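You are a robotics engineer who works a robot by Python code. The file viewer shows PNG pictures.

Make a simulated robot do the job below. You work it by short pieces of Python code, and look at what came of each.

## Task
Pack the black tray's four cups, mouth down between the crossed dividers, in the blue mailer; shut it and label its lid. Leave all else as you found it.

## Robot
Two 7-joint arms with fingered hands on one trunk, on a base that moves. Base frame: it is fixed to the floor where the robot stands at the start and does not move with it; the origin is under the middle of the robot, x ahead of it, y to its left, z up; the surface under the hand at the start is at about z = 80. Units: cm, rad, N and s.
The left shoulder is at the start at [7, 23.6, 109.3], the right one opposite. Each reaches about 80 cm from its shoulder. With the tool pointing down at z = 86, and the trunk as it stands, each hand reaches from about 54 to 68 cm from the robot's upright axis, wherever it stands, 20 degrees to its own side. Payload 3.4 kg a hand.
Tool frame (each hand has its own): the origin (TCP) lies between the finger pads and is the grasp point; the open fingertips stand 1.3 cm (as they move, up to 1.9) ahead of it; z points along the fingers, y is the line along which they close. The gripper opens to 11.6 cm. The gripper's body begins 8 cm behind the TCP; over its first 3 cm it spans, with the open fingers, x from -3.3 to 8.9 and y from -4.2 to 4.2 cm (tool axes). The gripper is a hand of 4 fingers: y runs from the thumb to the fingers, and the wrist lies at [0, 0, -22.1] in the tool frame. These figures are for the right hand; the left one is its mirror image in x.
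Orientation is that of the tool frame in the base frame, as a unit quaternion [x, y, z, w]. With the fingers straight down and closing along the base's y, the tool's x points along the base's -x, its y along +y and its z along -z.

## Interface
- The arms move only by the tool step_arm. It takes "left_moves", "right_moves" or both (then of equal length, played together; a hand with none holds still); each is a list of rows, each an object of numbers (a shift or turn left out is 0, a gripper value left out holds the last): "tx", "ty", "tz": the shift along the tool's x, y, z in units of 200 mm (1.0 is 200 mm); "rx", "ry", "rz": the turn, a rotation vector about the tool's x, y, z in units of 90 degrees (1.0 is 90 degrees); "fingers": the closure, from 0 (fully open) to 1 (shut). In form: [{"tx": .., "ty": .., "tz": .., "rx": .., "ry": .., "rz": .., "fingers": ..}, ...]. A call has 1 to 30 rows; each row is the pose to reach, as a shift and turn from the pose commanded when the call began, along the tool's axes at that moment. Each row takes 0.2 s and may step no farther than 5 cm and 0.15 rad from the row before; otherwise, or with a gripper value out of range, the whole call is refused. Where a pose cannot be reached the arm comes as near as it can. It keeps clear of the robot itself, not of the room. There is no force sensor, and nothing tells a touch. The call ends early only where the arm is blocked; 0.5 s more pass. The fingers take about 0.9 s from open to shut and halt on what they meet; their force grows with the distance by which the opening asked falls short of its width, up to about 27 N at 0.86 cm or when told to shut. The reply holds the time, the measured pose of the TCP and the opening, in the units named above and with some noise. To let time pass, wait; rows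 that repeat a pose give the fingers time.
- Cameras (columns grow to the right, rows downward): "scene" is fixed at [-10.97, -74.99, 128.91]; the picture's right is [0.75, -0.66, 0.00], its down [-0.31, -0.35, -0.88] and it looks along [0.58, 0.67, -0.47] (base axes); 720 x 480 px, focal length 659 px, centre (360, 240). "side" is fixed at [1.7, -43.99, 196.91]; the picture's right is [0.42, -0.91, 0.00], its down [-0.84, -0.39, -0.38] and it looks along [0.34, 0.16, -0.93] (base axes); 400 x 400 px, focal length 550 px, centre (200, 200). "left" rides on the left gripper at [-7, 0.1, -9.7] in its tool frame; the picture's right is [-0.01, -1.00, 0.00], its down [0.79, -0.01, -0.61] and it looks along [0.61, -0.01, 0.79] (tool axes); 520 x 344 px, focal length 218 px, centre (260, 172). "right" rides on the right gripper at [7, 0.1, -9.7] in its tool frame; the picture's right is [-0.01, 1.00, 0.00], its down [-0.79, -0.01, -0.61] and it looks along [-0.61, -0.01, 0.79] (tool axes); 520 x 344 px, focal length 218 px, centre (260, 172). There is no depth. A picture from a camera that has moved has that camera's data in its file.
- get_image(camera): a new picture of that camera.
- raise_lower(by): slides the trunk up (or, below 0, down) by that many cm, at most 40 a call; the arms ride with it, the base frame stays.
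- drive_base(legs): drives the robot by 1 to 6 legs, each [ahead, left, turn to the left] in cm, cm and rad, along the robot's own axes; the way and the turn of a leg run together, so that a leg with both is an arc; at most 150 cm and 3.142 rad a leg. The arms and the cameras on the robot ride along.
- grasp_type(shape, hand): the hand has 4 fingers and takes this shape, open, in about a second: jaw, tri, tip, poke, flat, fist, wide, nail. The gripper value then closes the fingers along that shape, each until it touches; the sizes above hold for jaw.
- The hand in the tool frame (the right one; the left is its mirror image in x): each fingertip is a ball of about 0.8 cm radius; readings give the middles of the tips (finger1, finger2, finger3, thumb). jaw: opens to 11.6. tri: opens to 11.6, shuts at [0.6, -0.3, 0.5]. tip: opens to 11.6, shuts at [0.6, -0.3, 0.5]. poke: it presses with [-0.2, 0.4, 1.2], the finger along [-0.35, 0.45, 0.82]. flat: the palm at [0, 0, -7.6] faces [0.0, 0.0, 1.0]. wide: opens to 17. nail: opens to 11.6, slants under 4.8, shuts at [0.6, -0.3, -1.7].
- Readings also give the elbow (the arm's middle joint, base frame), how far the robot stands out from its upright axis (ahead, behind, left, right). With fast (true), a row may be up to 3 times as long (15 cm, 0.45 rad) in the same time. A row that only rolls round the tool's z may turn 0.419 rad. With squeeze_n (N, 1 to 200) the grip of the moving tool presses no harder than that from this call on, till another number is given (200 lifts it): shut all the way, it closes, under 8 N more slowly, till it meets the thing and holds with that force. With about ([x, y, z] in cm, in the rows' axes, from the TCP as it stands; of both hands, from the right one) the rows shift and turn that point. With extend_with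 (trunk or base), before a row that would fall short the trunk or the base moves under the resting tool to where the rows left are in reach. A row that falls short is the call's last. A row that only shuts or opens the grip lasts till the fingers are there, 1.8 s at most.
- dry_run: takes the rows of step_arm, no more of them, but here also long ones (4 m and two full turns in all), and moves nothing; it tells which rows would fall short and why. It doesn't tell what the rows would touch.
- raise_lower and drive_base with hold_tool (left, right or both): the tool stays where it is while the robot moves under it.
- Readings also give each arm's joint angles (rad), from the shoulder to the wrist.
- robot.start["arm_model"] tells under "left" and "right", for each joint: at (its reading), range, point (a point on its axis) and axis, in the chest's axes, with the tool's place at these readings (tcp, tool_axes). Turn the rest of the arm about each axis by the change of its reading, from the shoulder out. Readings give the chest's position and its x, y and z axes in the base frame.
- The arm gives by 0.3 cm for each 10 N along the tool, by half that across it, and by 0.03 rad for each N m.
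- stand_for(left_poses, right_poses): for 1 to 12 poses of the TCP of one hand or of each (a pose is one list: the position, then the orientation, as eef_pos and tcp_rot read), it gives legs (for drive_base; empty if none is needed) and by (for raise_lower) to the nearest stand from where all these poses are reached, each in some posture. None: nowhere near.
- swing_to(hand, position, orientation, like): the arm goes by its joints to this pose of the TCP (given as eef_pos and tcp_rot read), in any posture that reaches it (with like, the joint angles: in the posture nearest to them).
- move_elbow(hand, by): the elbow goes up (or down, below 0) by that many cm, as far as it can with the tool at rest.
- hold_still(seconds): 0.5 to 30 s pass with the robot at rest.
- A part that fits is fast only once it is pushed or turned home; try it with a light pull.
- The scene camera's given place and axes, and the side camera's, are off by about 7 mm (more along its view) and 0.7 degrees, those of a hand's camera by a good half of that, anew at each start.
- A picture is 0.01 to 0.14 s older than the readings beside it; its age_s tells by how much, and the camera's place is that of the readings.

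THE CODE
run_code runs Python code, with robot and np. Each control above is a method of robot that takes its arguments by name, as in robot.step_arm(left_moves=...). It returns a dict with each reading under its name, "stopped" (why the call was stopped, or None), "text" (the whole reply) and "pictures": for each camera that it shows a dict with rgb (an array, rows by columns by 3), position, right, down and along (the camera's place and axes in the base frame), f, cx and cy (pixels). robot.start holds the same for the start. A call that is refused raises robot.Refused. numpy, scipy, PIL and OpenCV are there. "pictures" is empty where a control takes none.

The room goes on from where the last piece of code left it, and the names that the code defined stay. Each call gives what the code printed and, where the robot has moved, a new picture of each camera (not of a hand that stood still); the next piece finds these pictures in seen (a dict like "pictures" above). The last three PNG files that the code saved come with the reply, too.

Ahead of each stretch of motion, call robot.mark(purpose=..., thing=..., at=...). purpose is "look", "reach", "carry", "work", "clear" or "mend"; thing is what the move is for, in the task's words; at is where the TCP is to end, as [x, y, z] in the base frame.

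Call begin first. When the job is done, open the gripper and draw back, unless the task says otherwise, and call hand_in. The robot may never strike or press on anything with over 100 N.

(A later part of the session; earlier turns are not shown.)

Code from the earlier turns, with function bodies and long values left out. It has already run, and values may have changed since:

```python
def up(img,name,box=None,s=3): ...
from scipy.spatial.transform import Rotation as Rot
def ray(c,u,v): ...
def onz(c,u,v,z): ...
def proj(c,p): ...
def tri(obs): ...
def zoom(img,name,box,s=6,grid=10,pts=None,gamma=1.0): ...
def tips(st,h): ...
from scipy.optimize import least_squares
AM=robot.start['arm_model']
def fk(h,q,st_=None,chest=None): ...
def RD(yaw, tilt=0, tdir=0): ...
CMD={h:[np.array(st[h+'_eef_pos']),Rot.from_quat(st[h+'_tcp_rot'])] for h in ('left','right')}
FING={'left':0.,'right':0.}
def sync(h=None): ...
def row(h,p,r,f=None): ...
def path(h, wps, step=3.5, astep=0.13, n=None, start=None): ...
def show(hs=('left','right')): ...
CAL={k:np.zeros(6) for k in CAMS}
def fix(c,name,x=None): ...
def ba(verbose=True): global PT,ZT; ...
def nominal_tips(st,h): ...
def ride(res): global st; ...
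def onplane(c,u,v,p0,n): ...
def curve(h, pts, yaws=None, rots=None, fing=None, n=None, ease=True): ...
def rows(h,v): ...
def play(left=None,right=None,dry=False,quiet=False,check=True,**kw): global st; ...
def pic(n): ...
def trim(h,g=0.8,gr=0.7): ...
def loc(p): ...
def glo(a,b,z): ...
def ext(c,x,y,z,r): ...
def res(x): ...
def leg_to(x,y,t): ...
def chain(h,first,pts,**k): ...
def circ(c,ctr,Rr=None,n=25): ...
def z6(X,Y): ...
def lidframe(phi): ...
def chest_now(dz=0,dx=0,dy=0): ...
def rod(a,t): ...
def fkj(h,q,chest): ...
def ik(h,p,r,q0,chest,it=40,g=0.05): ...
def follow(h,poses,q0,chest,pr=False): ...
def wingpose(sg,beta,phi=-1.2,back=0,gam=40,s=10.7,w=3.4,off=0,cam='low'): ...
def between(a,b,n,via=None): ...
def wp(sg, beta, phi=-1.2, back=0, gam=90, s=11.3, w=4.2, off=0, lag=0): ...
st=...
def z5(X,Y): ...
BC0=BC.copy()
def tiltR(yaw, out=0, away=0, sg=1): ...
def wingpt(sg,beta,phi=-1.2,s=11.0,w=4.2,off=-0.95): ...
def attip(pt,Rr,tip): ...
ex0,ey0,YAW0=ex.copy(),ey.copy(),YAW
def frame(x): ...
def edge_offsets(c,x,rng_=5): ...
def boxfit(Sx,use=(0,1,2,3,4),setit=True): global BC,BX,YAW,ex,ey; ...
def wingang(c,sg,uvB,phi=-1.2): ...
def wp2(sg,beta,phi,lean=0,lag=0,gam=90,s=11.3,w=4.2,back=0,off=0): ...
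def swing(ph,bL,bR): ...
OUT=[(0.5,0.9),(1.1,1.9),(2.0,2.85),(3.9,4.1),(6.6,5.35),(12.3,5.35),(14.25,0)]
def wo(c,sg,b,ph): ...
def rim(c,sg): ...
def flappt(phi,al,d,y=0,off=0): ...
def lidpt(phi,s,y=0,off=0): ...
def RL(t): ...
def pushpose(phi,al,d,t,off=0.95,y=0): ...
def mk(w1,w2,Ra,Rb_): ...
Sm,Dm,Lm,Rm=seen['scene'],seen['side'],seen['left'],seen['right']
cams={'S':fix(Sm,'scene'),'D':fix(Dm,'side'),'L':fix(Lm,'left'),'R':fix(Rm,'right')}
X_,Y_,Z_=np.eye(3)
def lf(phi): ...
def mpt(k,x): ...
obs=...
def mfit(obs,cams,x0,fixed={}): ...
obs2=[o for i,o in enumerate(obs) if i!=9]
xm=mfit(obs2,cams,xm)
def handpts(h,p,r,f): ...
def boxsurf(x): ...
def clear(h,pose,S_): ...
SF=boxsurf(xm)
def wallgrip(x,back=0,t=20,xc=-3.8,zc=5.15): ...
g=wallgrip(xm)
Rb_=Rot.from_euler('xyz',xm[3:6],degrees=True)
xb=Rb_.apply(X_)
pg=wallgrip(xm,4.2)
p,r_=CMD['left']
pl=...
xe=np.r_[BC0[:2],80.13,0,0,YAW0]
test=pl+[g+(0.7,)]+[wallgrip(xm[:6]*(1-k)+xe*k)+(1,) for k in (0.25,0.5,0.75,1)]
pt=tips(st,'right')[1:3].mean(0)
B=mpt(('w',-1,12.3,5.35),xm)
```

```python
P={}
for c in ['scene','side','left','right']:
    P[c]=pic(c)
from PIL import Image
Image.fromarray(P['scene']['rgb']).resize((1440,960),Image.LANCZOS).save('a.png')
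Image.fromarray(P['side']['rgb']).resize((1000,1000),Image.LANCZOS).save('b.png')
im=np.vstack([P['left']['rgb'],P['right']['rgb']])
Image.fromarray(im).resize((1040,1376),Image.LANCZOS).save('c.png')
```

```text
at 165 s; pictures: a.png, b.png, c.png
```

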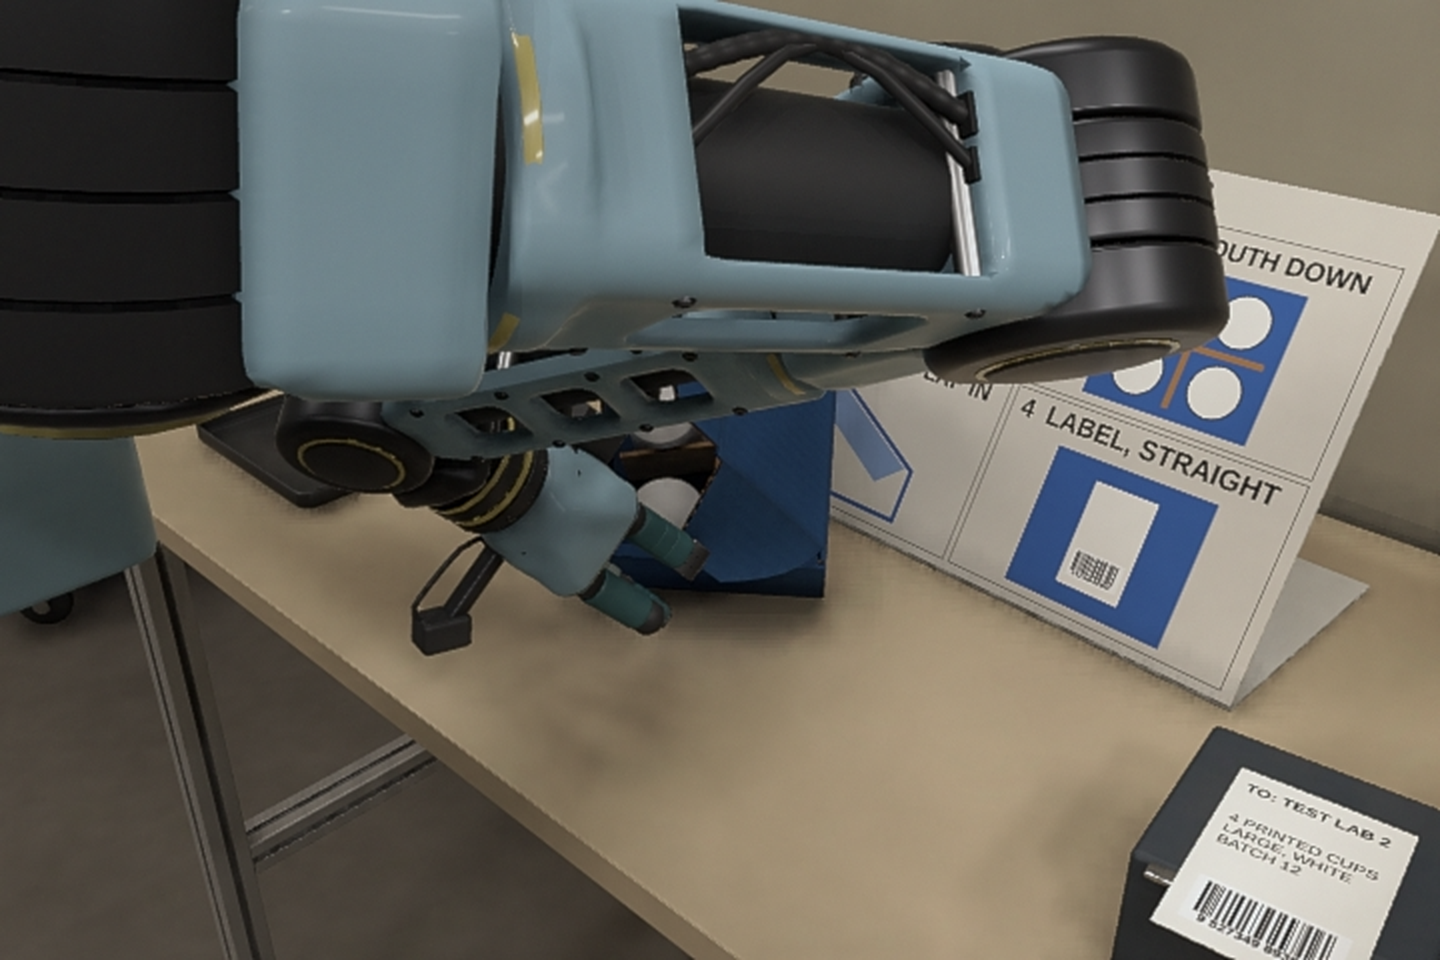

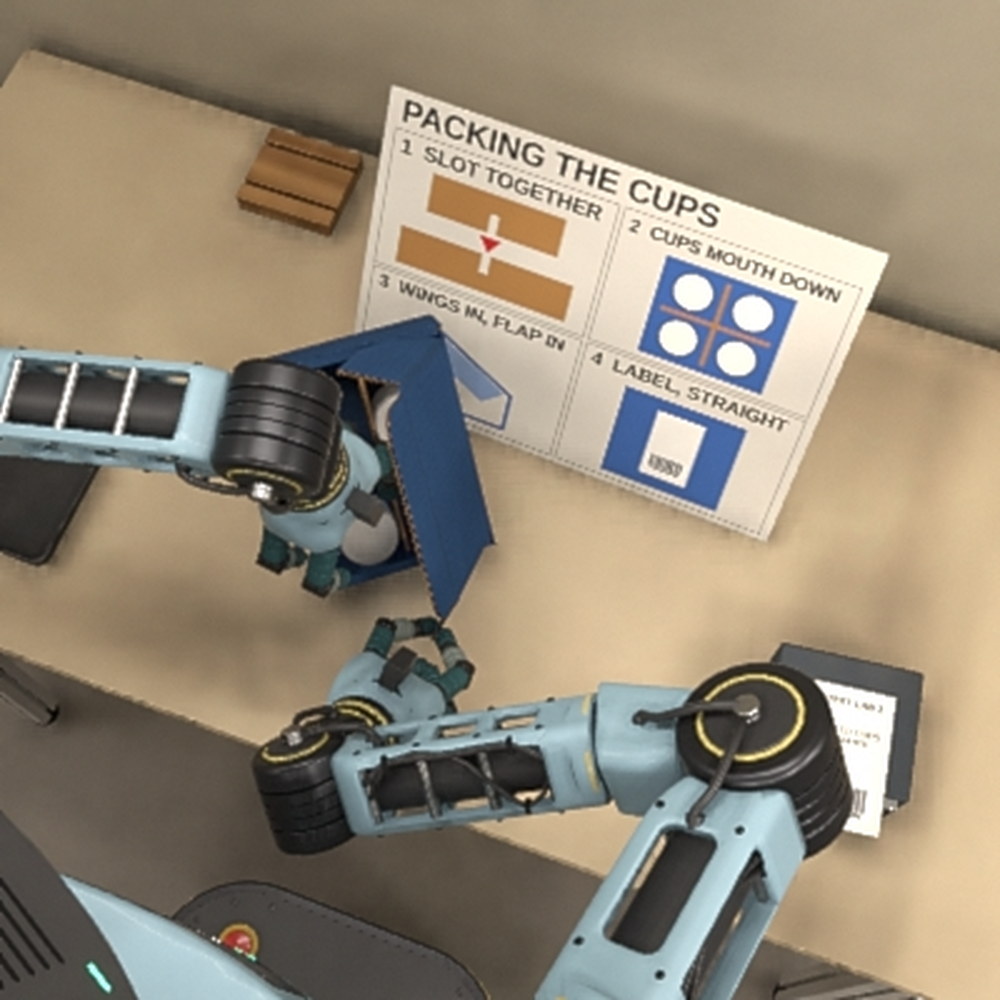

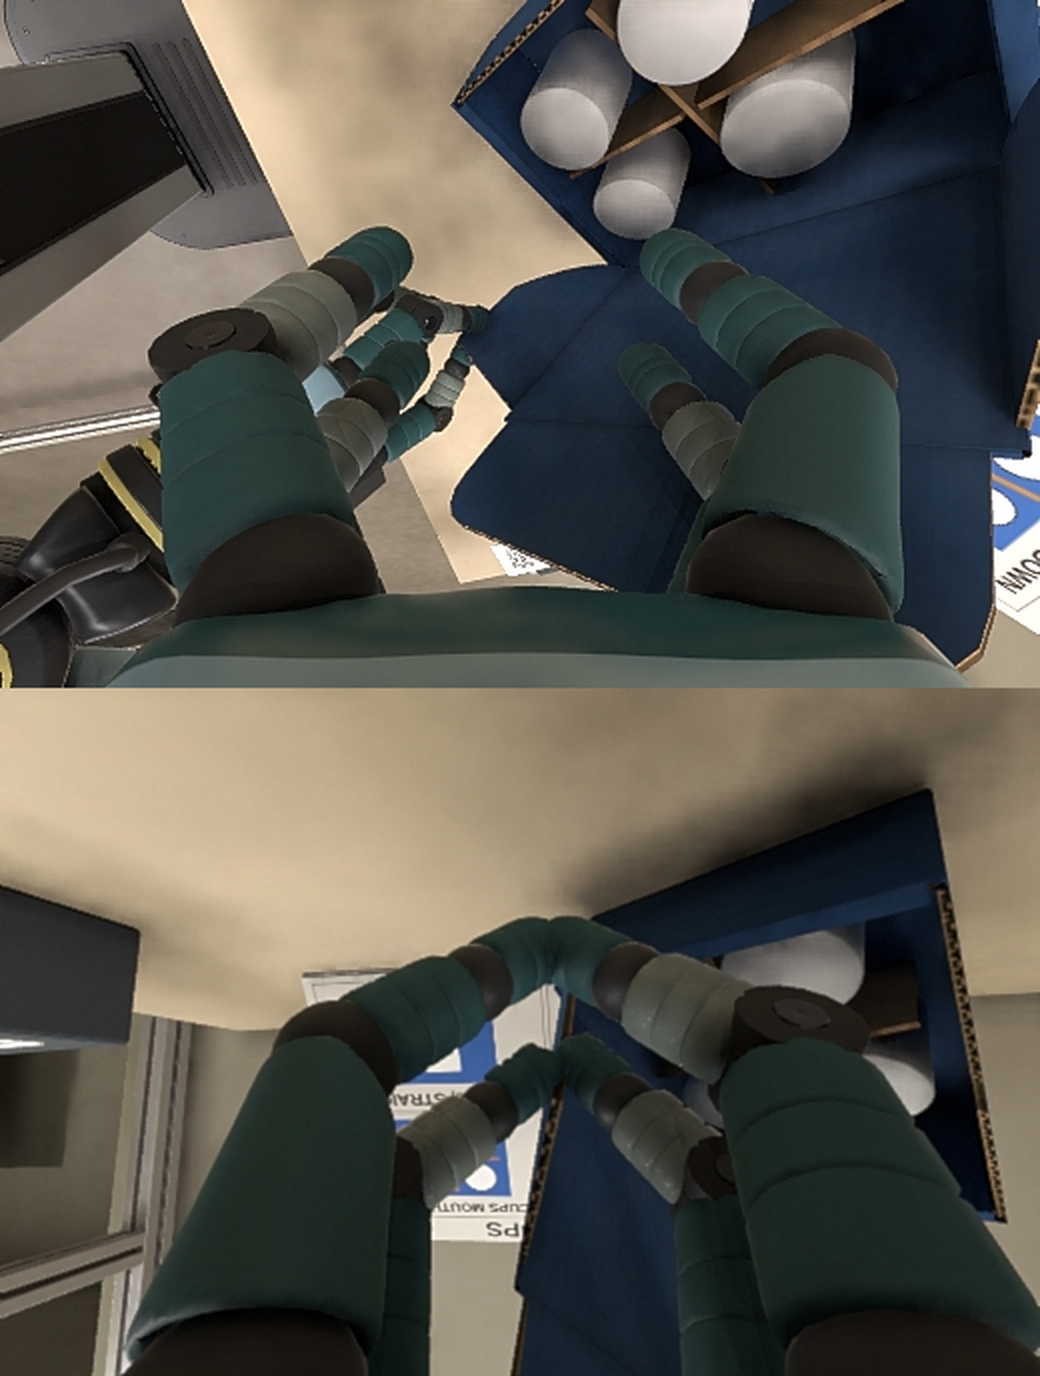

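```python
print(CAL)
cL=fix(P['left'],'left') if 'left' in CAL else P['left']
def onbox(c,u,v,zl,x):
    Rb=Rot.from_euler('xyz',x[3:6],degrees=True); o,d=ray(c,u,v); o=Rb.inv().apply(o-x[:3]); d=Rb.inv().apply(d)
    return (o+d*(zl-o[2])/d[2]).round(2)
for nm,uv in dict(FR=(567,127),BR=(634,207),BL=(785,127),FL=(684,18)).items():
    print(nm,onbox(cL,uv[0]/2,uv[1]/2,5.16,xm))
for nm,uv in dict(cross=(682,100),longR=(570,177),shortB=(772,192)).items():
    print(nm,onbox(cL,uv[0]/2,uv[1]/2,4.3,xm))
zoom(P['left'],'a.png',(215,0,520,150),4.5,10,gamma=0.6,pts=[proj(cL,mpt(('b',a,b,6.37),xm)) for a in np.linspace(-7.6,7.6,9) for b in (-10,-9.2,9.2,10)])
```

```text
{'scene': array([ 0.04291208, -0.01657917,  0.40708376, -0.0088773 ,  0.00047623,
        0.00659312]), 'side': array([ 0.14895591, -0.33365456, -0.47793382, -0.00115578,  0.0040047 ,
        0.00326809]), 'left': array([-0.05691537,  0.0996194 , -0.25290729,  0.00116654, -0.00333898,
       -0.00304495]), 'right': array([-5.49461826e-01, -1.41885223e-01,  9.64276087e-01, -6.46752681e-06,
       -3.86395935e-03, -2.93897588e-03])}
FR [-2.73 -6.13  5.16]
BR [ 3.77 -6.18  5.16]
BL [2.82 2.62 5.16]
FL [-3.76  1.28  5.16]
cross [-0.36 -0.86  4.3 ]
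longR [ 0.39 -9.02  4.3 ]
shortB [6.9  0.47 4.3 ]
at 165 s; pictures: a.png
```

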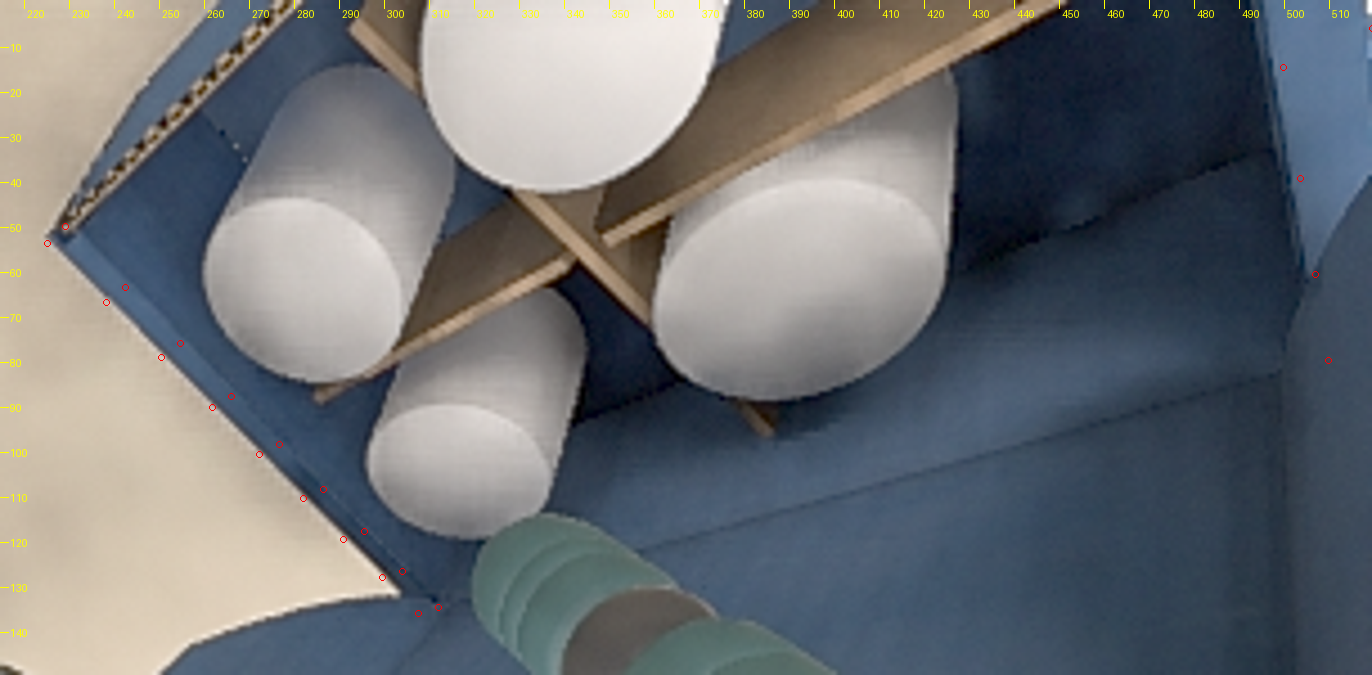

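```python
SF=boxsurf(xm)
print(CMD['left'],FING, st['left_eef_pos'])
for x_ in pl: print(x_[0].round(1),round(x_[2],2),clear('left',x_,SF))
for xc in (-3.8,-3.5,-3.2):
    for f in (0.66,0.72,0.93):
        g_=wallgrip(xm,0,20,xc); print(xc,f,clear('left',g_+(f,),SF))
g_=wallgrip(xm,0,20,-3.5)
Rb=Rot.from_euler('xyz',xm[3:6],degrees=True)
c_,r_=handpts('left',*g_,0.7); L_=Rb.inv().apply(c_-xm[:3]); print(L_[[0,8,16,24]].round(1))
```

```text
[array([ 31.25134175, -17.97043616, 101.78783561]), Rotation.from_matrix(array([[-6.50248972e-02, -9.88172307e-01,  1.38878561e-01],
                            [-9.97883642e-01,  6.43920794e-02, -9.04971659e-03],
                            [-1.38777878e-17, -1.39173101e-01, -9.90268069e-01]]))] {'left': 0.48, 'right': 1.0} [31.03, -18.12, 101.89]
[ 30.  -16.9 102. ] 0.5 {'lid': 3.6, 'flap': 1.8, 'Lw': 5.8, 'Rw': 10.2, 'front': 10.7, 'back': 15.5, 'Lwall': 12.0, 'Rwall': 14.8}
[ 28.9 -15.  102.1] 0.53 {'lid': 6.1, 'flap': 4.3, 'Lw': 7.3, 'Rw': 11.7, 'front': 10.4, 'back': 17.0, 'Lwall': 11.7, 'Rwall': 14.9}
[ 30.  -12.4 102. ] 0.56 {'lid': 7.7, 'flap': 6.5, 'Lw': 6.5, 'Rw': 13.1, 'front': 9.2, 'back': 17.1, 'Lwall': 9.8, 'Rwall': 14.3}
[ 32.   -9.8 101.8] 0.59 {'lid': 8.9, 'flap': 8.4, 'Lw': 5.3, 'Rw': 14.9, 'front': 7.5, 'back': 16.6, 'Lwall': 7.6, 'Rwall': 14.0}
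[ 34.6  -7.7 101.5] 0.63 {'lid': 10.0, 'flap': 8.8, 'Lw': 5.1, 'Rw': 16.6, 'front': 5.7, 'back': 15.6, 'Lwall': 5.6, 'Rwall': 14.4}
[ 37.2  -6.9 101.1] 0.66 {'lid': 10.1, 'flap': 8.3, 'Lw': 5.2, 'Rw': 16.8, 'front': 4.1, 'back': 14.3, 'Lwall': 4.1, 'Rwall': 15.2}
[ 39.8  -7.5 100.3] 0.66 {'lid': 7.8, 'flap': 6.9, 'Lw': 4.3, 'Rw': 15.9, 'front': 2.1, 'back': 12.2, 'Lwall': 2.7, 'Rwall': 15.2}
[41.1 -8.1 99.9] 0.66 {'lid': 6.4, 'flap': 5.9, 'Lw': 3.7, 'Rw': 15.3, 'front': 1.3, 'back': 10.7, 'Lwall': 2.3, 'Rwall': 14.7}
-3.8 0.66 {'lid': 5.9, 'flap': 6.0, 'Lw': 1.1, 'Rw': 15.3, 'front': 0.2, 'back': 8.8, 'Lwall': 1.6, 'Rwall': 13.5}
-3.8 0.72 {'lid': 5.9, 'flap': 6.0, 'Lw': 1.1, 'Rw': 15.5, 'front': 0.2, 'back': 8.8, 'Lwall': 1.3, 'Rwall': 13.6}
-3.8 0.93 {'lid': 5.9, 'flap': 6.0, 'Lw': 1.1, 'Rw': 15.9, 'front': 0.2, 'back': 8.8, 'Lwall': 0.1, 'Rwall': 14.1}
-3.5 0.66 {'lid': 5.6, 'flap': 5.7, 'Lw': 0.8, 'Rw': 15.2, 'front': 0.5, 'back': 8.5, 'Lwall': 1.6, 'Rwall': 13.5}
-3.5 0.72 {'lid': 5.6, 'flap': 5.7, 'Lw': 0.8, 'Rw': 15.3, 'front': 0.5, 'back': 8.5, 'Lwall': 1.3, 'Rwall': 13.6}
-3.5 0.93 {'lid': 5.6, 'flap': 5.7, 'Lw': 0.8, 'Rw': 15.7, 'front': 0.5, 'back': 8.5, 'Lwall': 0.1, 'Rwall': 14.1}
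-3.2 0.66 {'lid': 5.4, 'flap': 5.4, 'Lw': 0.5, 'Rw': 15.0, 'front': 0.8, 'back': 8.2, 'Lwall': 1.6, 'Rwall': 13.5}
-3.2 0.72 {'lid': 5.4, 'flap': 5.4, 'Lw': 0.5, 'Rw': 15.2, 'front': 0.8, 'back': 8.2, 'Lwall': 1.3, 'Rwall': 13.6}
-3.2 0.93 {'lid': 5.4, 'flap': 5.4, 'Lw': 0.5, 'Rw': 15.6, 'front': 0.8, 'back': 8.2, 'Lwall': 0.1, 'Rwall': 14.1}
[[-5.3 12.1  4.5]
 [-5.3  7.1  4.5]
 [-1.7 12.1  5.8]
 [-1.7  7.1  5.8]]
at 165 s; pictures: none, as the robot has not moved
```

```python
pg=wallgrip(xm,4.2,20,-3.6,5.0)
robot.mark(purpose="mend",thing="blue mailer",at=[float(v) for v in wallgrip(xm,0,20,-3.6,5.0)[0]])
play(left=pl)
P={c:pic(c) for c in ['scene','side','left','right']}
def outline(x):
    pts=[('b',a,b,6.37) for a in np.linspace(-7.7,7.7,7) for b in (-10,-9.2,9.2,10)]+[('b',a,b,6.37) for a in (-7.7,) for b in np.linspace(-10,10,9)]
    pts+=[('w',sg,s,w) for sg in(1,-1) for s,w in OUT]+[('f',d,y) for d in (0,5.6) for y in(-8.3,8.3)]+[('b',a,b,0) for a in(-7.75,7.75) for b in(-10,10)]
    return np.array([mpt(k,x) for k in pts])
def over(c,name,x,box=None,s=2.6,gamma=0.7,grid=20):
    cc=fix(P[c],c); h_,w_=P[c]['rgb'].shape[:2]
    pts=outline(x); pts=pts[(pts-cc['position'])@cc['along']>1]
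    zoom(P[c],name,box or (0,0,w_,h_),s,grid,pts=proj(cc,pts),gamma=gamma)
over('left','a.png',xm); over('side','b.png',xm,(60,100,240,280),5.5,grid=10); over('right','c.png',xm)
```

```text
left pos [40.98, -8.14, 100.15] err [-0.11 -0.06  0.26] rerr [-0.3  0.   0.3] open 3.87 q [1.225, 0.675, -1.395, 2.047, -2.578, 1.569, 1.847] elbow [14.41, 16.63, 114.85]
t 167.3 stopped None base [-12.15, -23.69, 0.074] chest [-11.51, -23.65, 122.13]
at 167 s; pictures: scene, left, side, a.png, b.png, c.png
```

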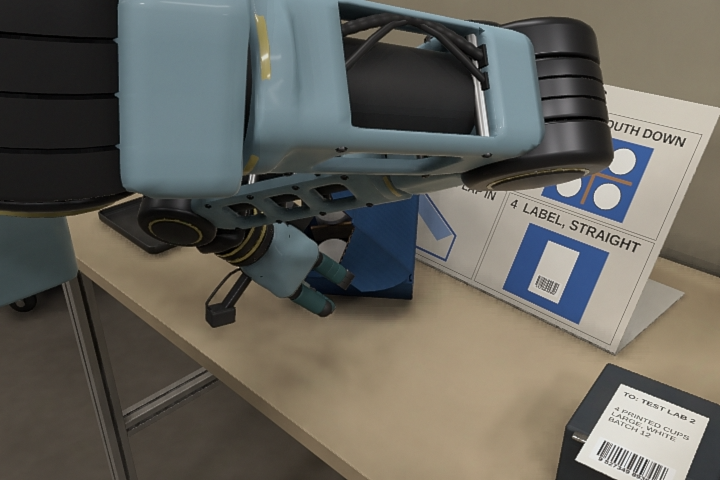

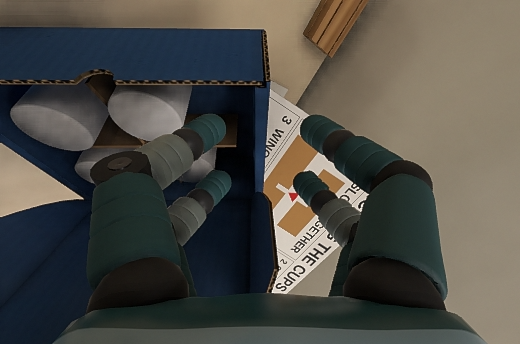

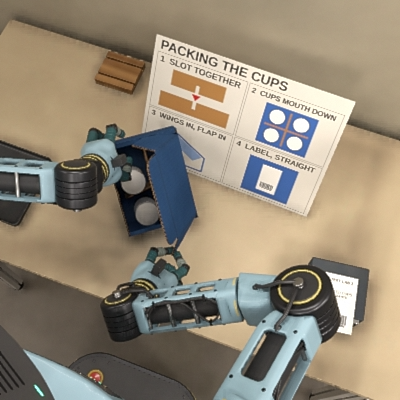

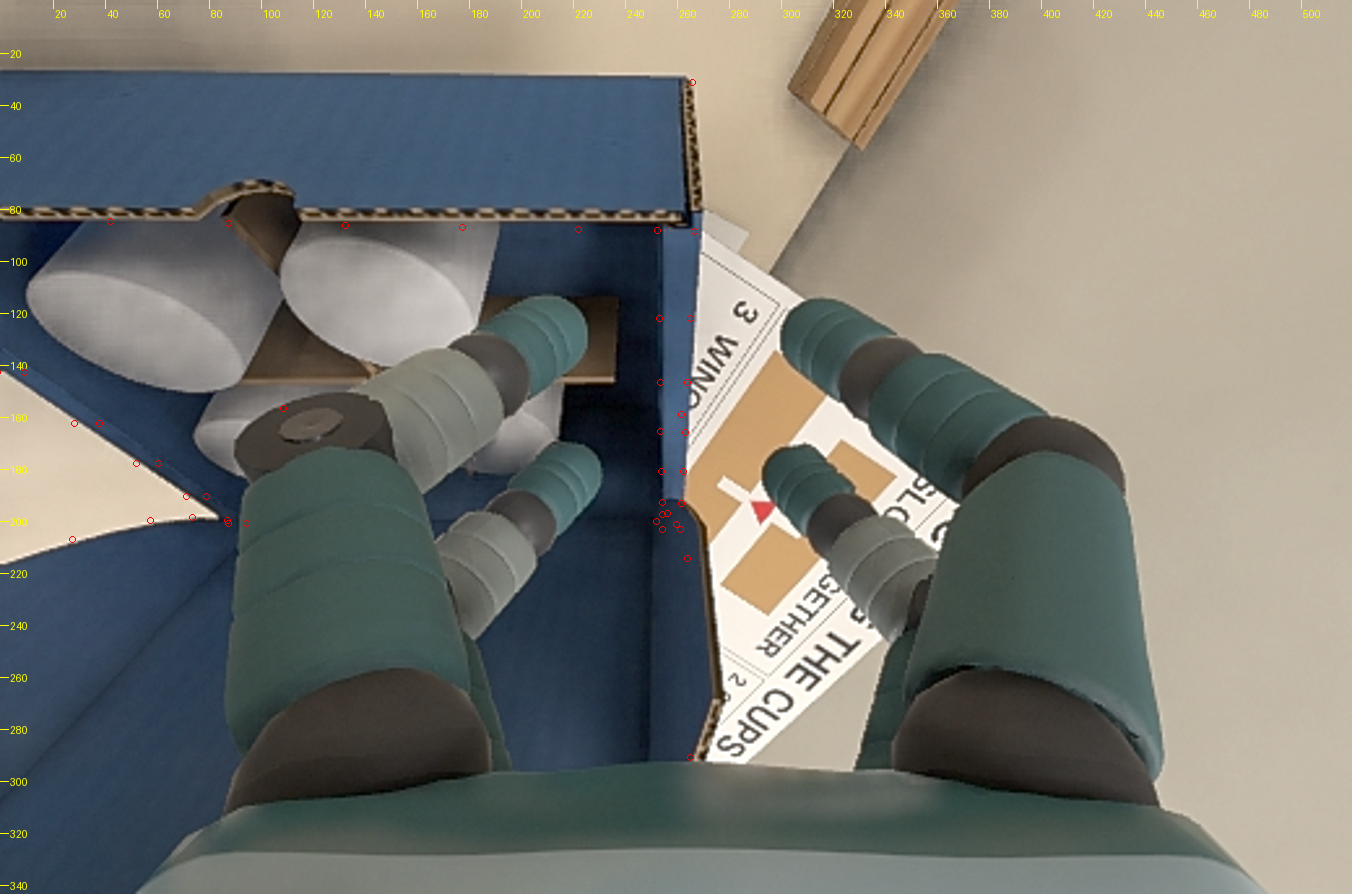

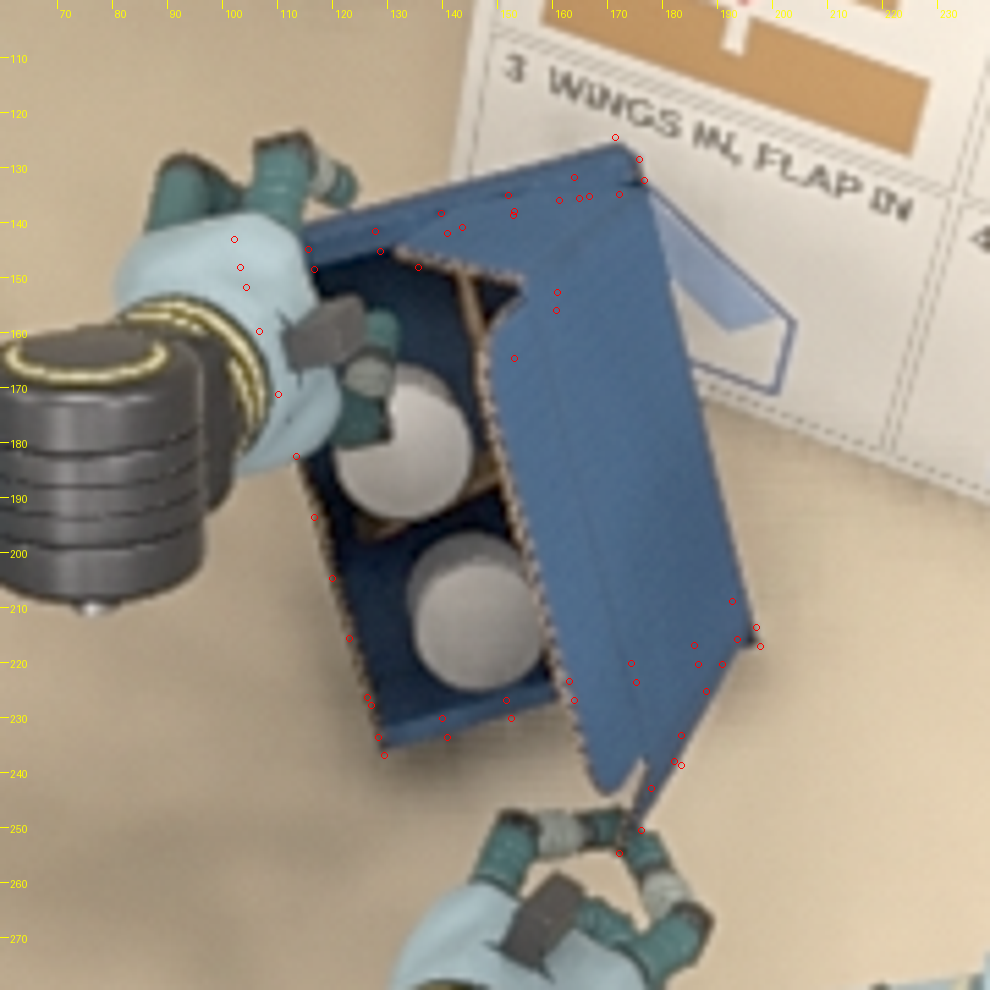

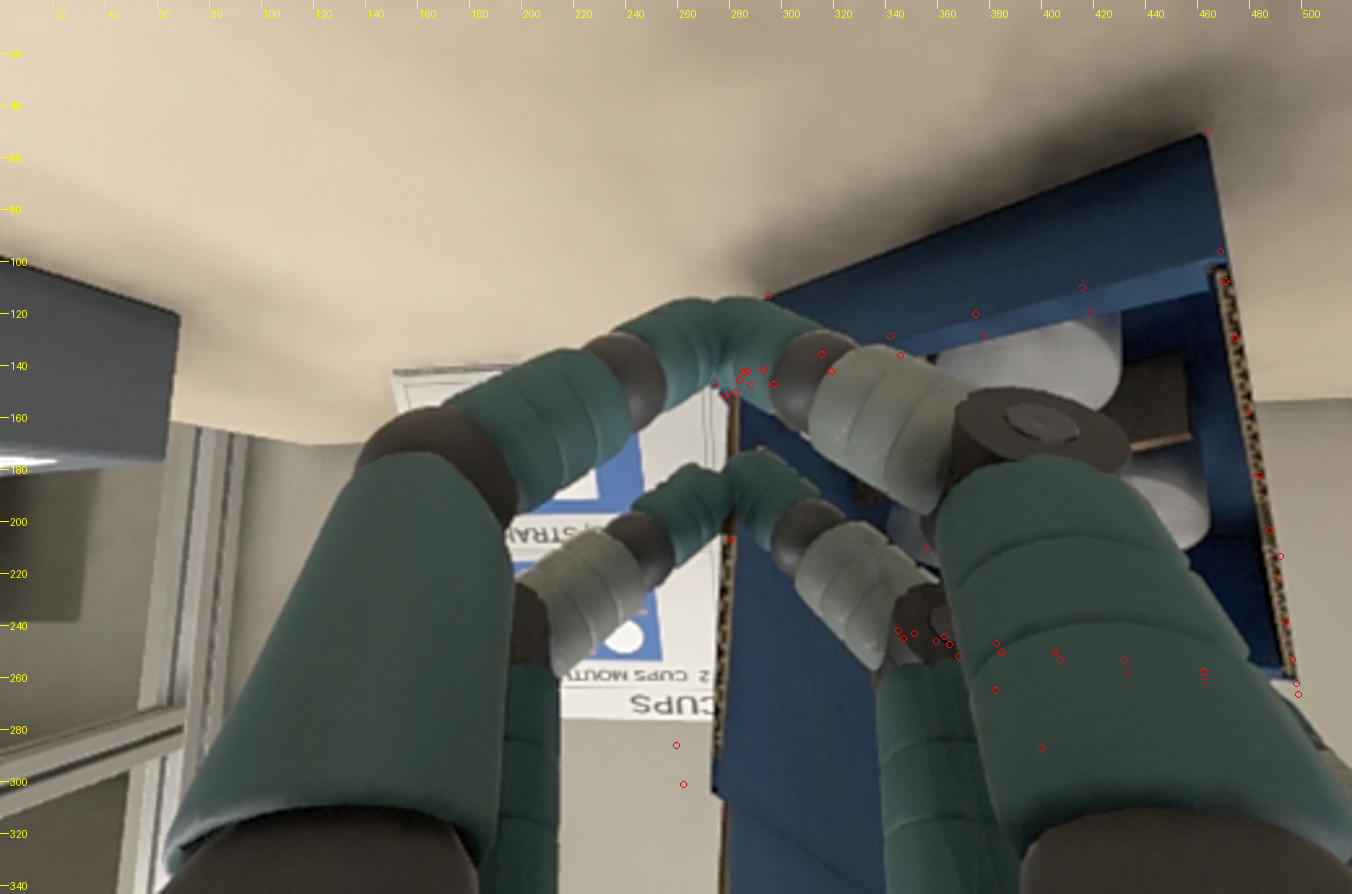

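```python
GW=dict(t=20,xc=-3.6,zc=5.0)
g=wallgrip(xm,0,**GW)
pth=path('left',[(g[0]-[0,0,0.2],g[1],0.72,1.5)])+[(g[0]-[0,0,0.2],g[1],1.0)]
play(left=pth,squeeze_n=24)
P={c:pic(c) for c in ['scene','side','left','right']}
over('left','a.png',xm); over('side','b.png',xm,(60,100,240,280),5.5,grid=10)
```

```text
left pos [43.94, -7.49, 96.66] err [-0.15  0.07  0.16] rerr [-0.3 -0.1  0.2] open 0.66 q [1.18, 0.648, -1.426, 1.902, -2.635, 1.443, 1.817] elbow [14.48, 16.31, 113.14]
t 170.2 stopped None base [-12.15, -23.69, 0.074] chest [-11.49, -23.66, 122.13]
at 170 s; pictures: scene, left, side, a.png, b.png
```

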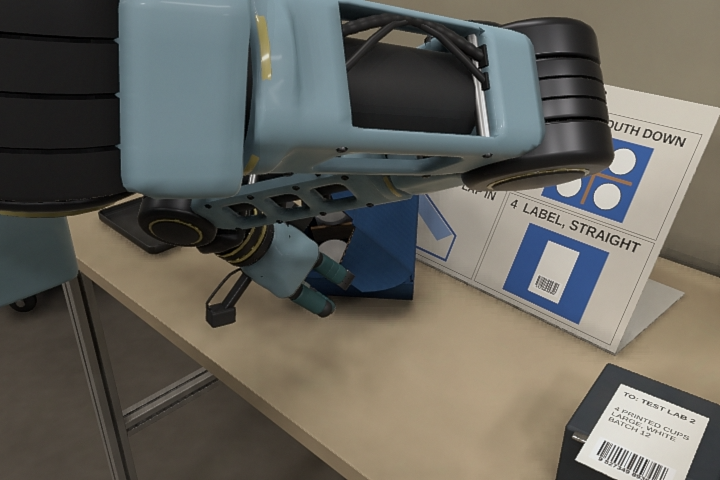

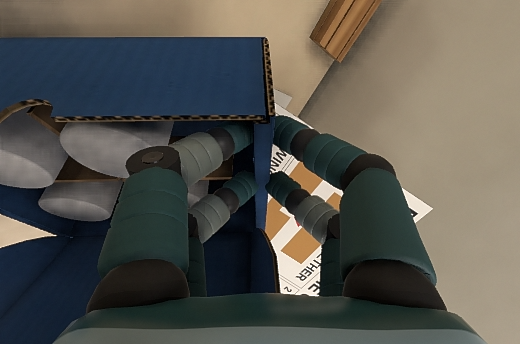

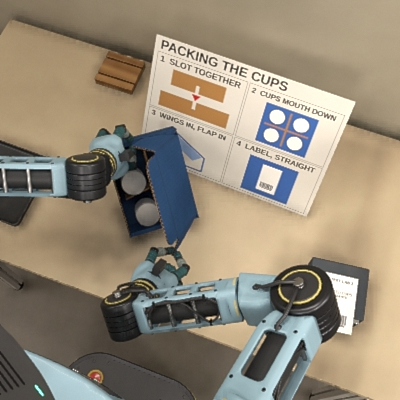

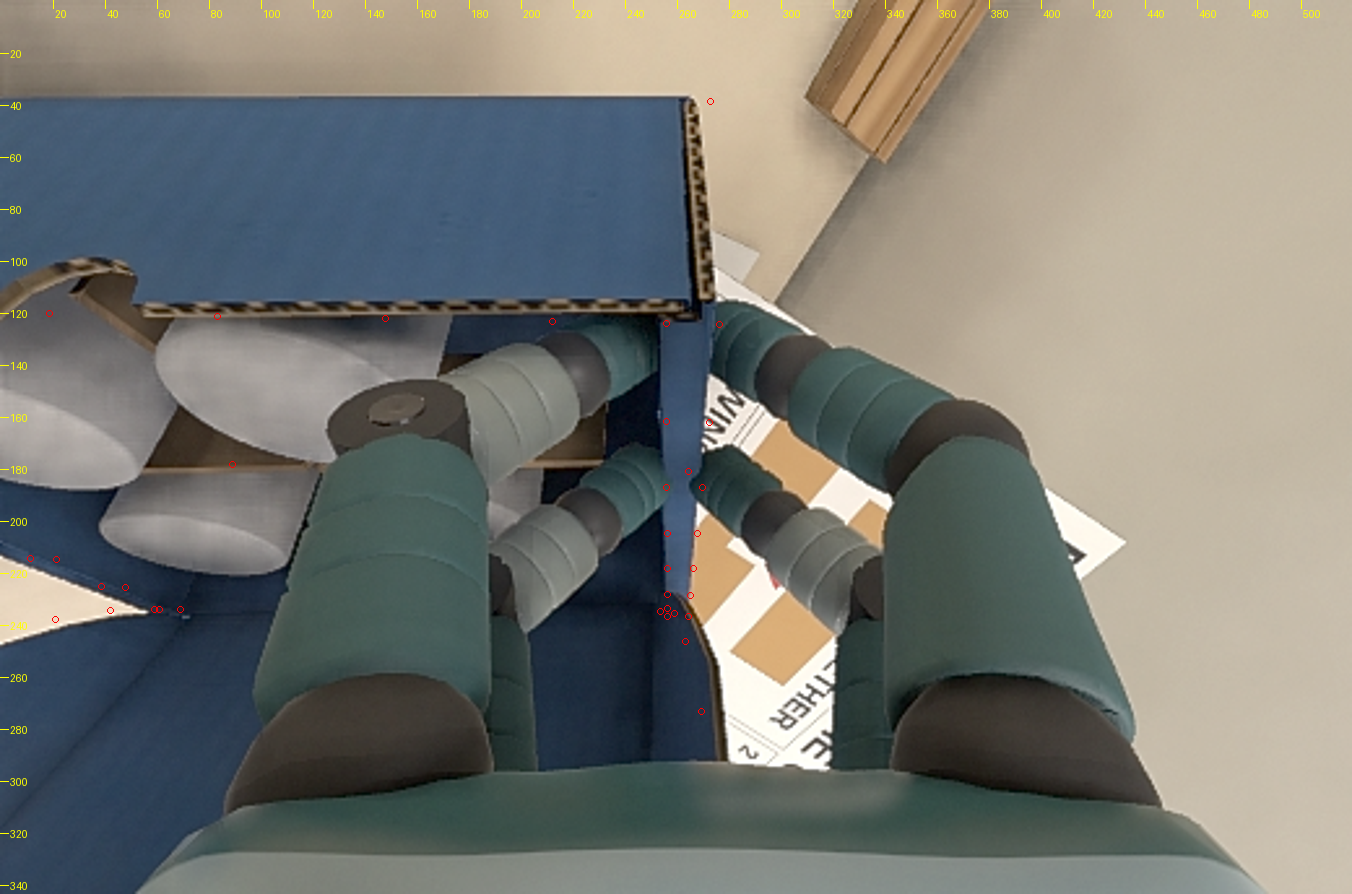

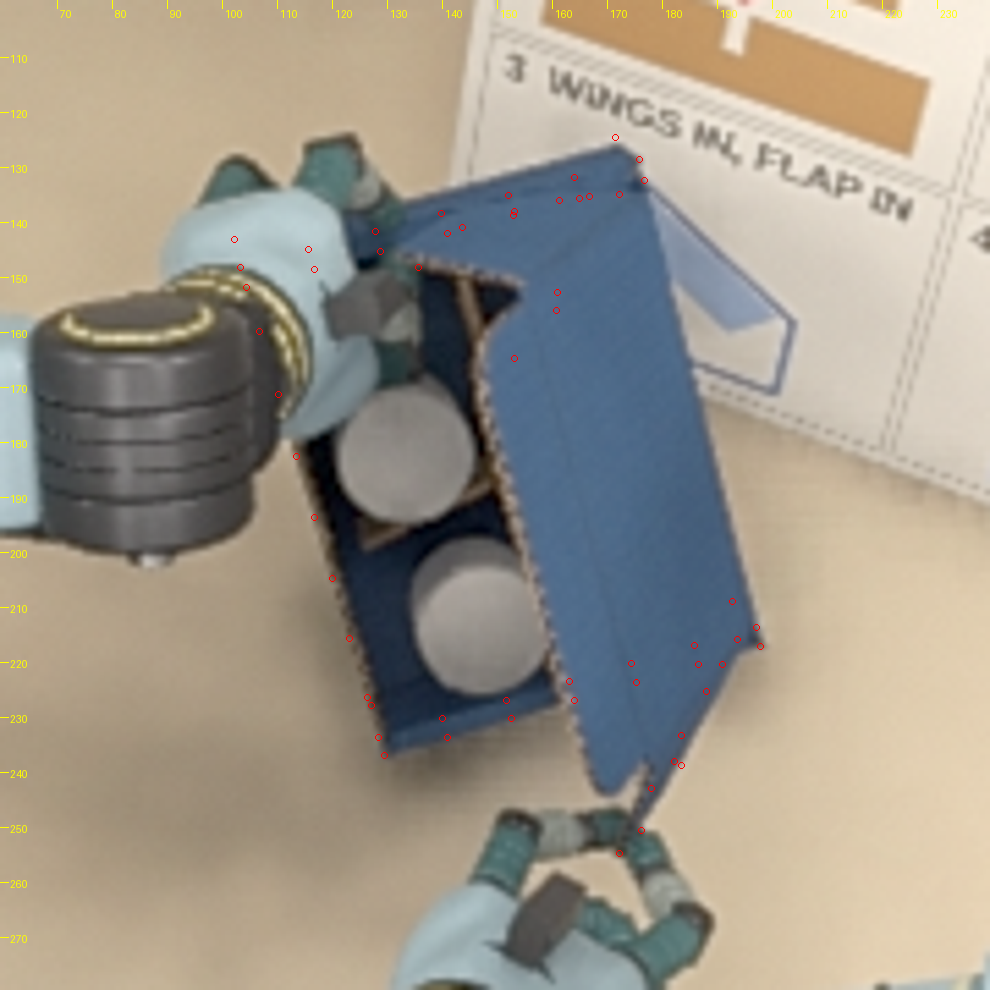

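```python
def RB(x): return Rot.from_euler('xyz',x[3:6],degrees=True)
def G(x,q): return x[:3]+RB(x).apply(q)
def Lc(x,p): return RB(x).inv().apply(np.array(p)-x[:3])
def sq(x,sg,beta,phi,nf=-1.0,s=9.5,w=4.2,gap=0,yo=0):
    H,sh,n=lf(phi); b=np.radians(beta); wh=sg*Y_*np.cos(b)+n*np.sin(b); wn=-sg*Y_*np.sin(b)+n*np.cos(b)
    th=H+sg*8.75*Y_+s*sh+w*wh-(0.93+gap)*wn+sg*yo*Y_; d=(th-H)@n-nf
    z=-sg*Y_; y=-n; r=Rot.from_matrix(np.c_[np.cross(y,z),y,z])
    return G(x,th-n*d/2-0.45*z),RB(x)*r,float(1-(d-1.6)/11.6)
def wideg(x,tilt=35,yc=-8.0,zc=3.2,back=0,sg=-1):
    t=np.radians(tilt); z=np.array([0,-sg*np.cos(t),-np.sin(t)]); y=np.array([1.,0,0]); r=Rot.from_matrix(np.c_[np.cross(y,z),y,z])
    return G(x,np.array([0,yc,zc])-z*back),RB(x)*r
xe=np.r_[35.3,-19.9,80.13,0,0,YAW0,21.5,76,44,0]
ch=chest_now(); qR=np.array(st['right_joint angles']); qL=np.array(st['left_joint angles'])
print(AM['right']['range'],AM['left']['range']); print(fkj('right',qR,ch)[2].round(1))
rng=np.random.default_rng(0)
def sols(h,p,r,ch,n=40):
    lim=np.array(AM[h]['range']); out=[]
    for k in range(n):
        q,e,P_=ik(h,p,r,rng.uniform(lim[:,0],lim[:,1]),ch,it=60)
        if e<0.01 and not any(np.abs(q-o[0]).max()<0.5 for o in out): out.append((q,P_[3]))
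    for q,e in out: print('   ',q.round(2),'elb',e.round(0),'m',np.minimum(q-lim[:,0],lim[:,1]-q).min().round(2))
print('R squeeze'); sols('right',*sq(xe,-1,120,21.5)[:2],ch)
print('R wide'); sols('right',*wideg(xe),ch)
print('L squeeze'); sols('left',*sq(xe,1,120,21.5)[:2],ch)
print('R drag'); sols('right',G(xe,[3,-6,7]),RB(xe)*Rot.from_euler('y',-38,degrees=True)*RD(0),ch)
print(RD(0).as_matrix().round(1),CMD['right'][1].as_matrix().round(2))
```

```text
[[-1.15192, 2.96706], [-0.40143, 2.56563], [-2.56563, 2.56563], [0.03491, 2.51327], [-2.86234, 2.86234], [-2.00713, 2.00713], [-3.00197, 3.00197]] [[-1.15192, 2.96706], [-0.40143, 2.56563], [-2.56563, 2.56563], [0.03491, 2.51327], [-2.86234, 2.86234], [-2.00713, 2.00713], [-3.00197, 3.00197]]
[[ -3.6 -39.9 122.2]
 [ -3.1 -46.6 122.2]
 [  4.7 -48.8 120.9]
 [ 23.3 -51.5 116.3]
 [ 21.3 -42.6 111.8]
 [ 12.  -25.5 105. ]
 [ 15.8 -25.8 101.1]]
R squeeze
    [ 1.51 -0.23  2.57  1.16 -1.1  -1.98 -1.43] elb [ 23. -40. 118.] m 0.0
    [ 1.51 -0.23  2.57  1.16  2.04  1.98  1.71] elb [ 23. -40. 118.] m 0.0
    [ 1.36  0.63 -2.23  1.16 -2.59 -1.22 -1.22] elb [ 20. -59. 116.] m 0.27
    [ 0.49  0.49 -0.56  1.16  2.26 -1.34 -0.53] elb [ 12. -57. 101.] m 0.6
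    [ 0.39  0.08  0.09  1.16  1.61 -1.69 -0.39] elb [ 10. -48.  98.] m 0.31
    [ 1.18  0.71 -1.88  1.16  0.25  1.17  2.07] elb [ 18. -61. 113.] m 0.69
    [ 0.39  0.14  0.01  1.16 -1.44  1.64  2.75] elb [ 10. -50.  98.] m 0.26
R wide
    [ 1.59 -0.4   2.57  1.38  1.86  1.45  1.98] elb [ 22. -36. 120.] m 0.0
    [ 1.58  0.52 -2.54  1.38 -2.72 -0.68 -0.78] elb [ 22. -57. 120.] m 0.02
    [ 1.38  0.69 -2.16  1.38 -0.13  0.65  2.71] elb [ 20. -61. 116.] m 0.29
    [ 0.97  0.78 -1.54  1.38  2.34 -0.78 -0.05] elb [ 16. -62. 110.] m 0.52
    [ 0.33  0.38 -0.38  1.38 -1.73  1.35 -2.99] elb [  8. -55.  99.] m 0.01
    [ 0.58  0.67 -0.92  1.38 -1.29  1.03 -3.  ] elb [ 12. -61. 104.] m 0.0
    [ 0.37  0.46 -0.49  1.38  1.51 -1.28  0.16] elb [  9. -57. 100.] m 0.73
L squeeze
    [ 1.38  0.66 -2.24  1.19 -2.59 -1.21 -1.23] elb [ 15.  17. 116.] m 0.27
    [ 1.52 -0.22  2.57  1.19  2.03  1.99  1.7 ] elb [ 21.  -2. 118.] m 0.0
    [ 0.37  0.14  0.04  1.19  1.69 -1.65 -0.38] elb [ 6.  5. 98.] m 0.36
    [ 0.69  0.69 -1.02  1.19 -0.45  1.18  2.43] elb [  8.  17. 105.] m 0.57
    [ 1.1   0.75 -1.74  1.19  0.14  1.14  2.12] elb [ 12.  19. 112.] m 0.83
    [ 0.37  0.13  0.05  1.19 -1.48  1.66  2.76] elb [ 6.  5. 98.] m 0.24
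    [ 1.52 -0.22  2.57  1.19 -1.11 -1.99 -1.45] elb [ 21.  -2. 118.] m 0.0
    [ 0.52  0.57 -0.67  1.19  2.38 -1.28 -0.57] elb [  6.  15. 102.] m 0.48
R drag
    [ 0.84  0.51 -1.36  1.88 -2.86  1.41  2.91] elb [ 17. -56. 106.] m 0.0
    [ 0.15  0.05 -0.62  1.88 -0.25 -1.42 -0.97] elb [  3. -46.  95.] m 0.45
    [ 1.15  0.52 -1.7   1.88  0.44 -1.33  0.  ] elb [ 20. -56. 112.] m 0.63
    [ 0.02 -0.18 -0.46  1.88  2.73  1.35  1.94] elb [ -1. -40.  96.] m 0.13
    [ 1.66  0.32 -2.24  1.88  0.68 -1.08  0.42] elb [ 24. -51. 123.] m 0.33
    [ 1.45  0.44 -2.01  1.88 -2.56  1.2  -2.91] elb [ 23. -54. 118.] m 0.09
[[-1.  0.  0.]
 [ 0.  1.  0.]
 [ 0.  0. -1.]] [[-0.71  0.07  0.7 ]
 [ 0.06  1.   -0.04]
 [-0.7   0.01 -0.71]]
at 170 s; pictures: none, as the robot has not moved
```

```python
def boxat(k):
    x=xm*(1-k)+xe*k; kr=np.clip(k*1.0,0,1); x[3]=xm[3]*(1-kr)
    x[2]=80.13+10*np.sin(np.radians(x[3]))+0.02; return x
ks=np.r_[0.03,0.09,np.linspace(0.17,0.9,9),0.97,1.0]
Lp=[(wallgrip(boxat(k),0,**GW)[0]-[0,0,0.17],wallgrip(boxat(k),0,**GW)[1],1.0) for k in ks]
pR,rR=CMD['right']
Rw=Rot.from_euler('z',YAW0,degrees=True)*Rot.from_euler('y',-33,degrees=True)*RD(0)
Rp=chain('right',[(pR,rR,0.8,3,1),(pR-rR.apply([0,0,2.0]),rR,0.75,3,1)],[[23.8,-28.5,94.5]],rots=[(0,Rw)],fing=[(0,0.9)])
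print(len(Rp))
SF=boxsurf(xm)
for x_ in Rp: print(x_[0].round(1),clear('right',x_,SF))
for k,l in zip(ks,Lp):
    x=boxat(k); SF=boxsurf(x); allp=np.vstack(list(SF.values())+[[G(x,[a,b,0]) for a in(-7.75,7.75) for b in(-10,10)]])
    card=((50.5+(allp[:,2]-80.13)*15/27-allp[:,0])*0.87).min()
    cl=clear('right',Rp[-1],SF); c1,r1=handpts('left',*l); c2,r2=handpts('right',*Rp[-1])
    print(round(k,2),l[0].round(1),'card',round(card,1),'R',min(cl.values()),min(cl,key=cl.get),'hands',(np.linalg.norm(c1[:,None]-c2[None],axis=2)-r1[:,None]-r2[None]).min().round(1))
n0=len(Rp)-2
Lall=[(CMD['left'][0],CMD['left'][1],1.0)]*n0+Lp
play(left=Lall,right=Rp,dry=True)
print(follow('left',Lp,qL,ch)[:3],follow('left',Lp,qL,ch)[3][-1].round(2),follow('right',Rp,qR,ch)[:3])
```

```text
5
[ 27.7 -26.7  89.1] {'lid': 4.7, 'flap': 3.3, 'Lw': 19.1, 'Rw': 0.3, 'front': 9.1, 'back': 10.8, 'Lwall': 21.5, 'Rwall': 7.5}
[ 26.3 -26.6  90.6] {'lid': 4.8, 'flap': 4.2, 'Lw': 19.3, 'Rw': 0.9, 'front': 9.8, 'back': 12.7, 'Lwall': 22.1, 'Rwall': 9.0}
[ 25.6 -27.1  91.6] {'lid': 4.5, 'flap': 4.2, 'Lw': 19.3, 'Rw': 1.1, 'front': 11.3, 'back': 13.8, 'Lwall': 22.9, 'Rwall': 10.4}
[ 24.4 -28.1  93.6] {'lid': 4.3, 'flap': 4.4, 'Lw': 19.5, 'Rw': 2.6, 'front': 14.0, 'back': 15.7, 'Lwall': 24.4, 'Rwall': 12.9}
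[ 23.8 -28.5  94.5] {'lid': 4.5, 'flap': 4.1, 'Lw': 19.7, 'Rw': 3.5, 'front': 15.1, 'back': 16.7, 'Lwall': 25.1, 'Rwall': 14.0}
0.03 [43.8 -7.6 96.3] card 2.6 R 3.6 Rw hands 13.4
0.09 [43.3 -7.7 95.8] card 2.5 R 3.8 Rw hands 13.2
0.17 [42.6 -7.8 95.1] card 2.6 R 3.8 Rw hands 13.0
0.26 [41.6 -7.9 94.2] card 2.7 R 4.2 Rw hands 12.7
0.35 [40.5 -8.1 93.2] card 3.0 R 5.1 Rw hands 12.4
0.44 [39.4 -8.2 92.3] card 3.3 R 6.0 Rw hands 12.1
0.54 [38.2 -8.4 91.2] card 3.7 R 7.0 Rw hands 11.7
0.63 [36.9 -8.7 90.2] card 4.3 R 7.9 Rw hands 11.3
0.72 [35.5 -9.  89. ] card 4.9 R 7.9 Rwall hands 10.7
0.81 [34.  -9.4 87.9] card 5.6 R 7.9 Rwall hands 10.1
0.9 [ 32.5 -10.   86.7] card 5.9 R 7.9 front hands 9.4
0.97 [ 31.3 -10.4  85.8] card 5.8 R 7.9 front hands 8.9
1.0 [ 30.8 -10.6  85.4] card 5.8 R 7.9 Rwall hands 8.7
every row is in reach
left fingertips at the last pose, as now bent (base frame): [[29.2, -11.7, 84.3], [32.7, -11.4, 85.6], [32.6, -9.5, 85.6], [29.0, -9.8, 84.3]]
right fingertips at the last pose, as now bent (base frame): [[22.4, -28.1, 93.1], [25.7, -27.2, 94.9], [25.5, -28.5, 95.4], [22.4, -28.8, 93.2]]
(np.float64(0.19), np.int64(7), np.float64(0.0)) [ 0.76  0.64 -1.25  2.02 -2.56  1.54  2.81] (np.float64(0.04), np.int64(4), np.float64(0.0))
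at 170 s; pictures: scene, side
```

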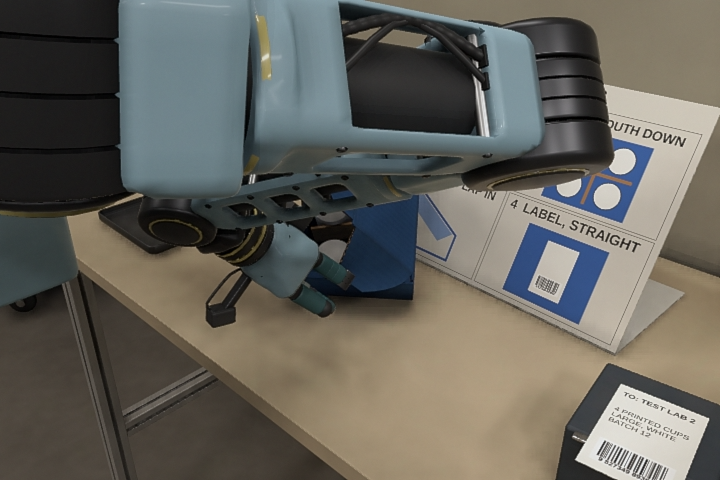

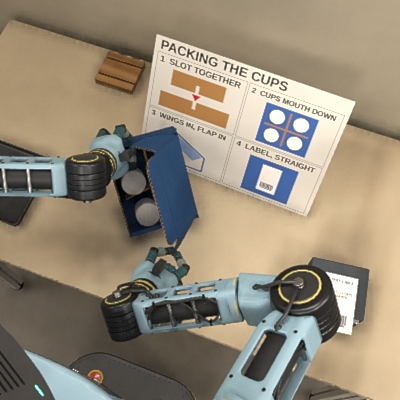

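```python
Rp=chain('right',[(pR,rR,0.82,3,1),(pR-rR.apply([0,0,2.0]),rR,0.8,3,1)],[[24.3,-28.0,93.2]],rots=[(0,Rw)],fing=[(0,0.9)])
n0=len(Rp)-2
Lall=[(CMD['left'][0],CMD['left'][1],1.0)]*n0+Lp
Rp+= [Rp[-1]]*(len(Lall)-len(Rp)-7)
Rp+= path('right',[([27.5,-26.5,93.0],None,1.0,3,7)],start=Rp[-1])
print([min(clear('right',Rp[i+n0],boxsurf(boxat(k))).values()) for i,k in enumerate(ks)])
robot.mark(purpose="mend",thing="blue mailer",at=[float(v) for v in Lp[-1][0]])
play(left=Lall,right=Rp)
P={c:pic(c) for c in ['scene','side','left','right']}
over('left','a.png',xe); over('side','b.png',xe,(90,130,240,280),6.5,grid=10); over('right','c.png',xe)
```

```text
[2.0, 2.7, 2.8, 3.5, 4.6, 5.8, 6.6, 6.0, 5.6, 5.3, 5.0, 4.8, 4.6]
left pos [30.93, -10.59, 86.06] err [0.11 0.03 0.69] rerr [ 0.3 -0.6 -0. ] open 0.7 q [0.771, 0.656, -1.243, 2.044, -2.55, 1.548, 2.817] elbow [9.0, 16.0, 105.78]
right pos [27.41, -26.41, 93.0] err [-0.09  0.09  0.  ] rerr [-0.1  0.1  0. ] open 0.0 q [1.531, 0.499, -1.927, 2.309, 0.733, -1.506, 0.361] elbow [22.96, -55.59, 119.98]
t 175.1 stopped None base [-12.14, -23.69, 0.074] chest [-11.79, -23.72, 121.85]
at 175 s; pictures: scene, right, left, side, a.png, b.png, c.png
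```

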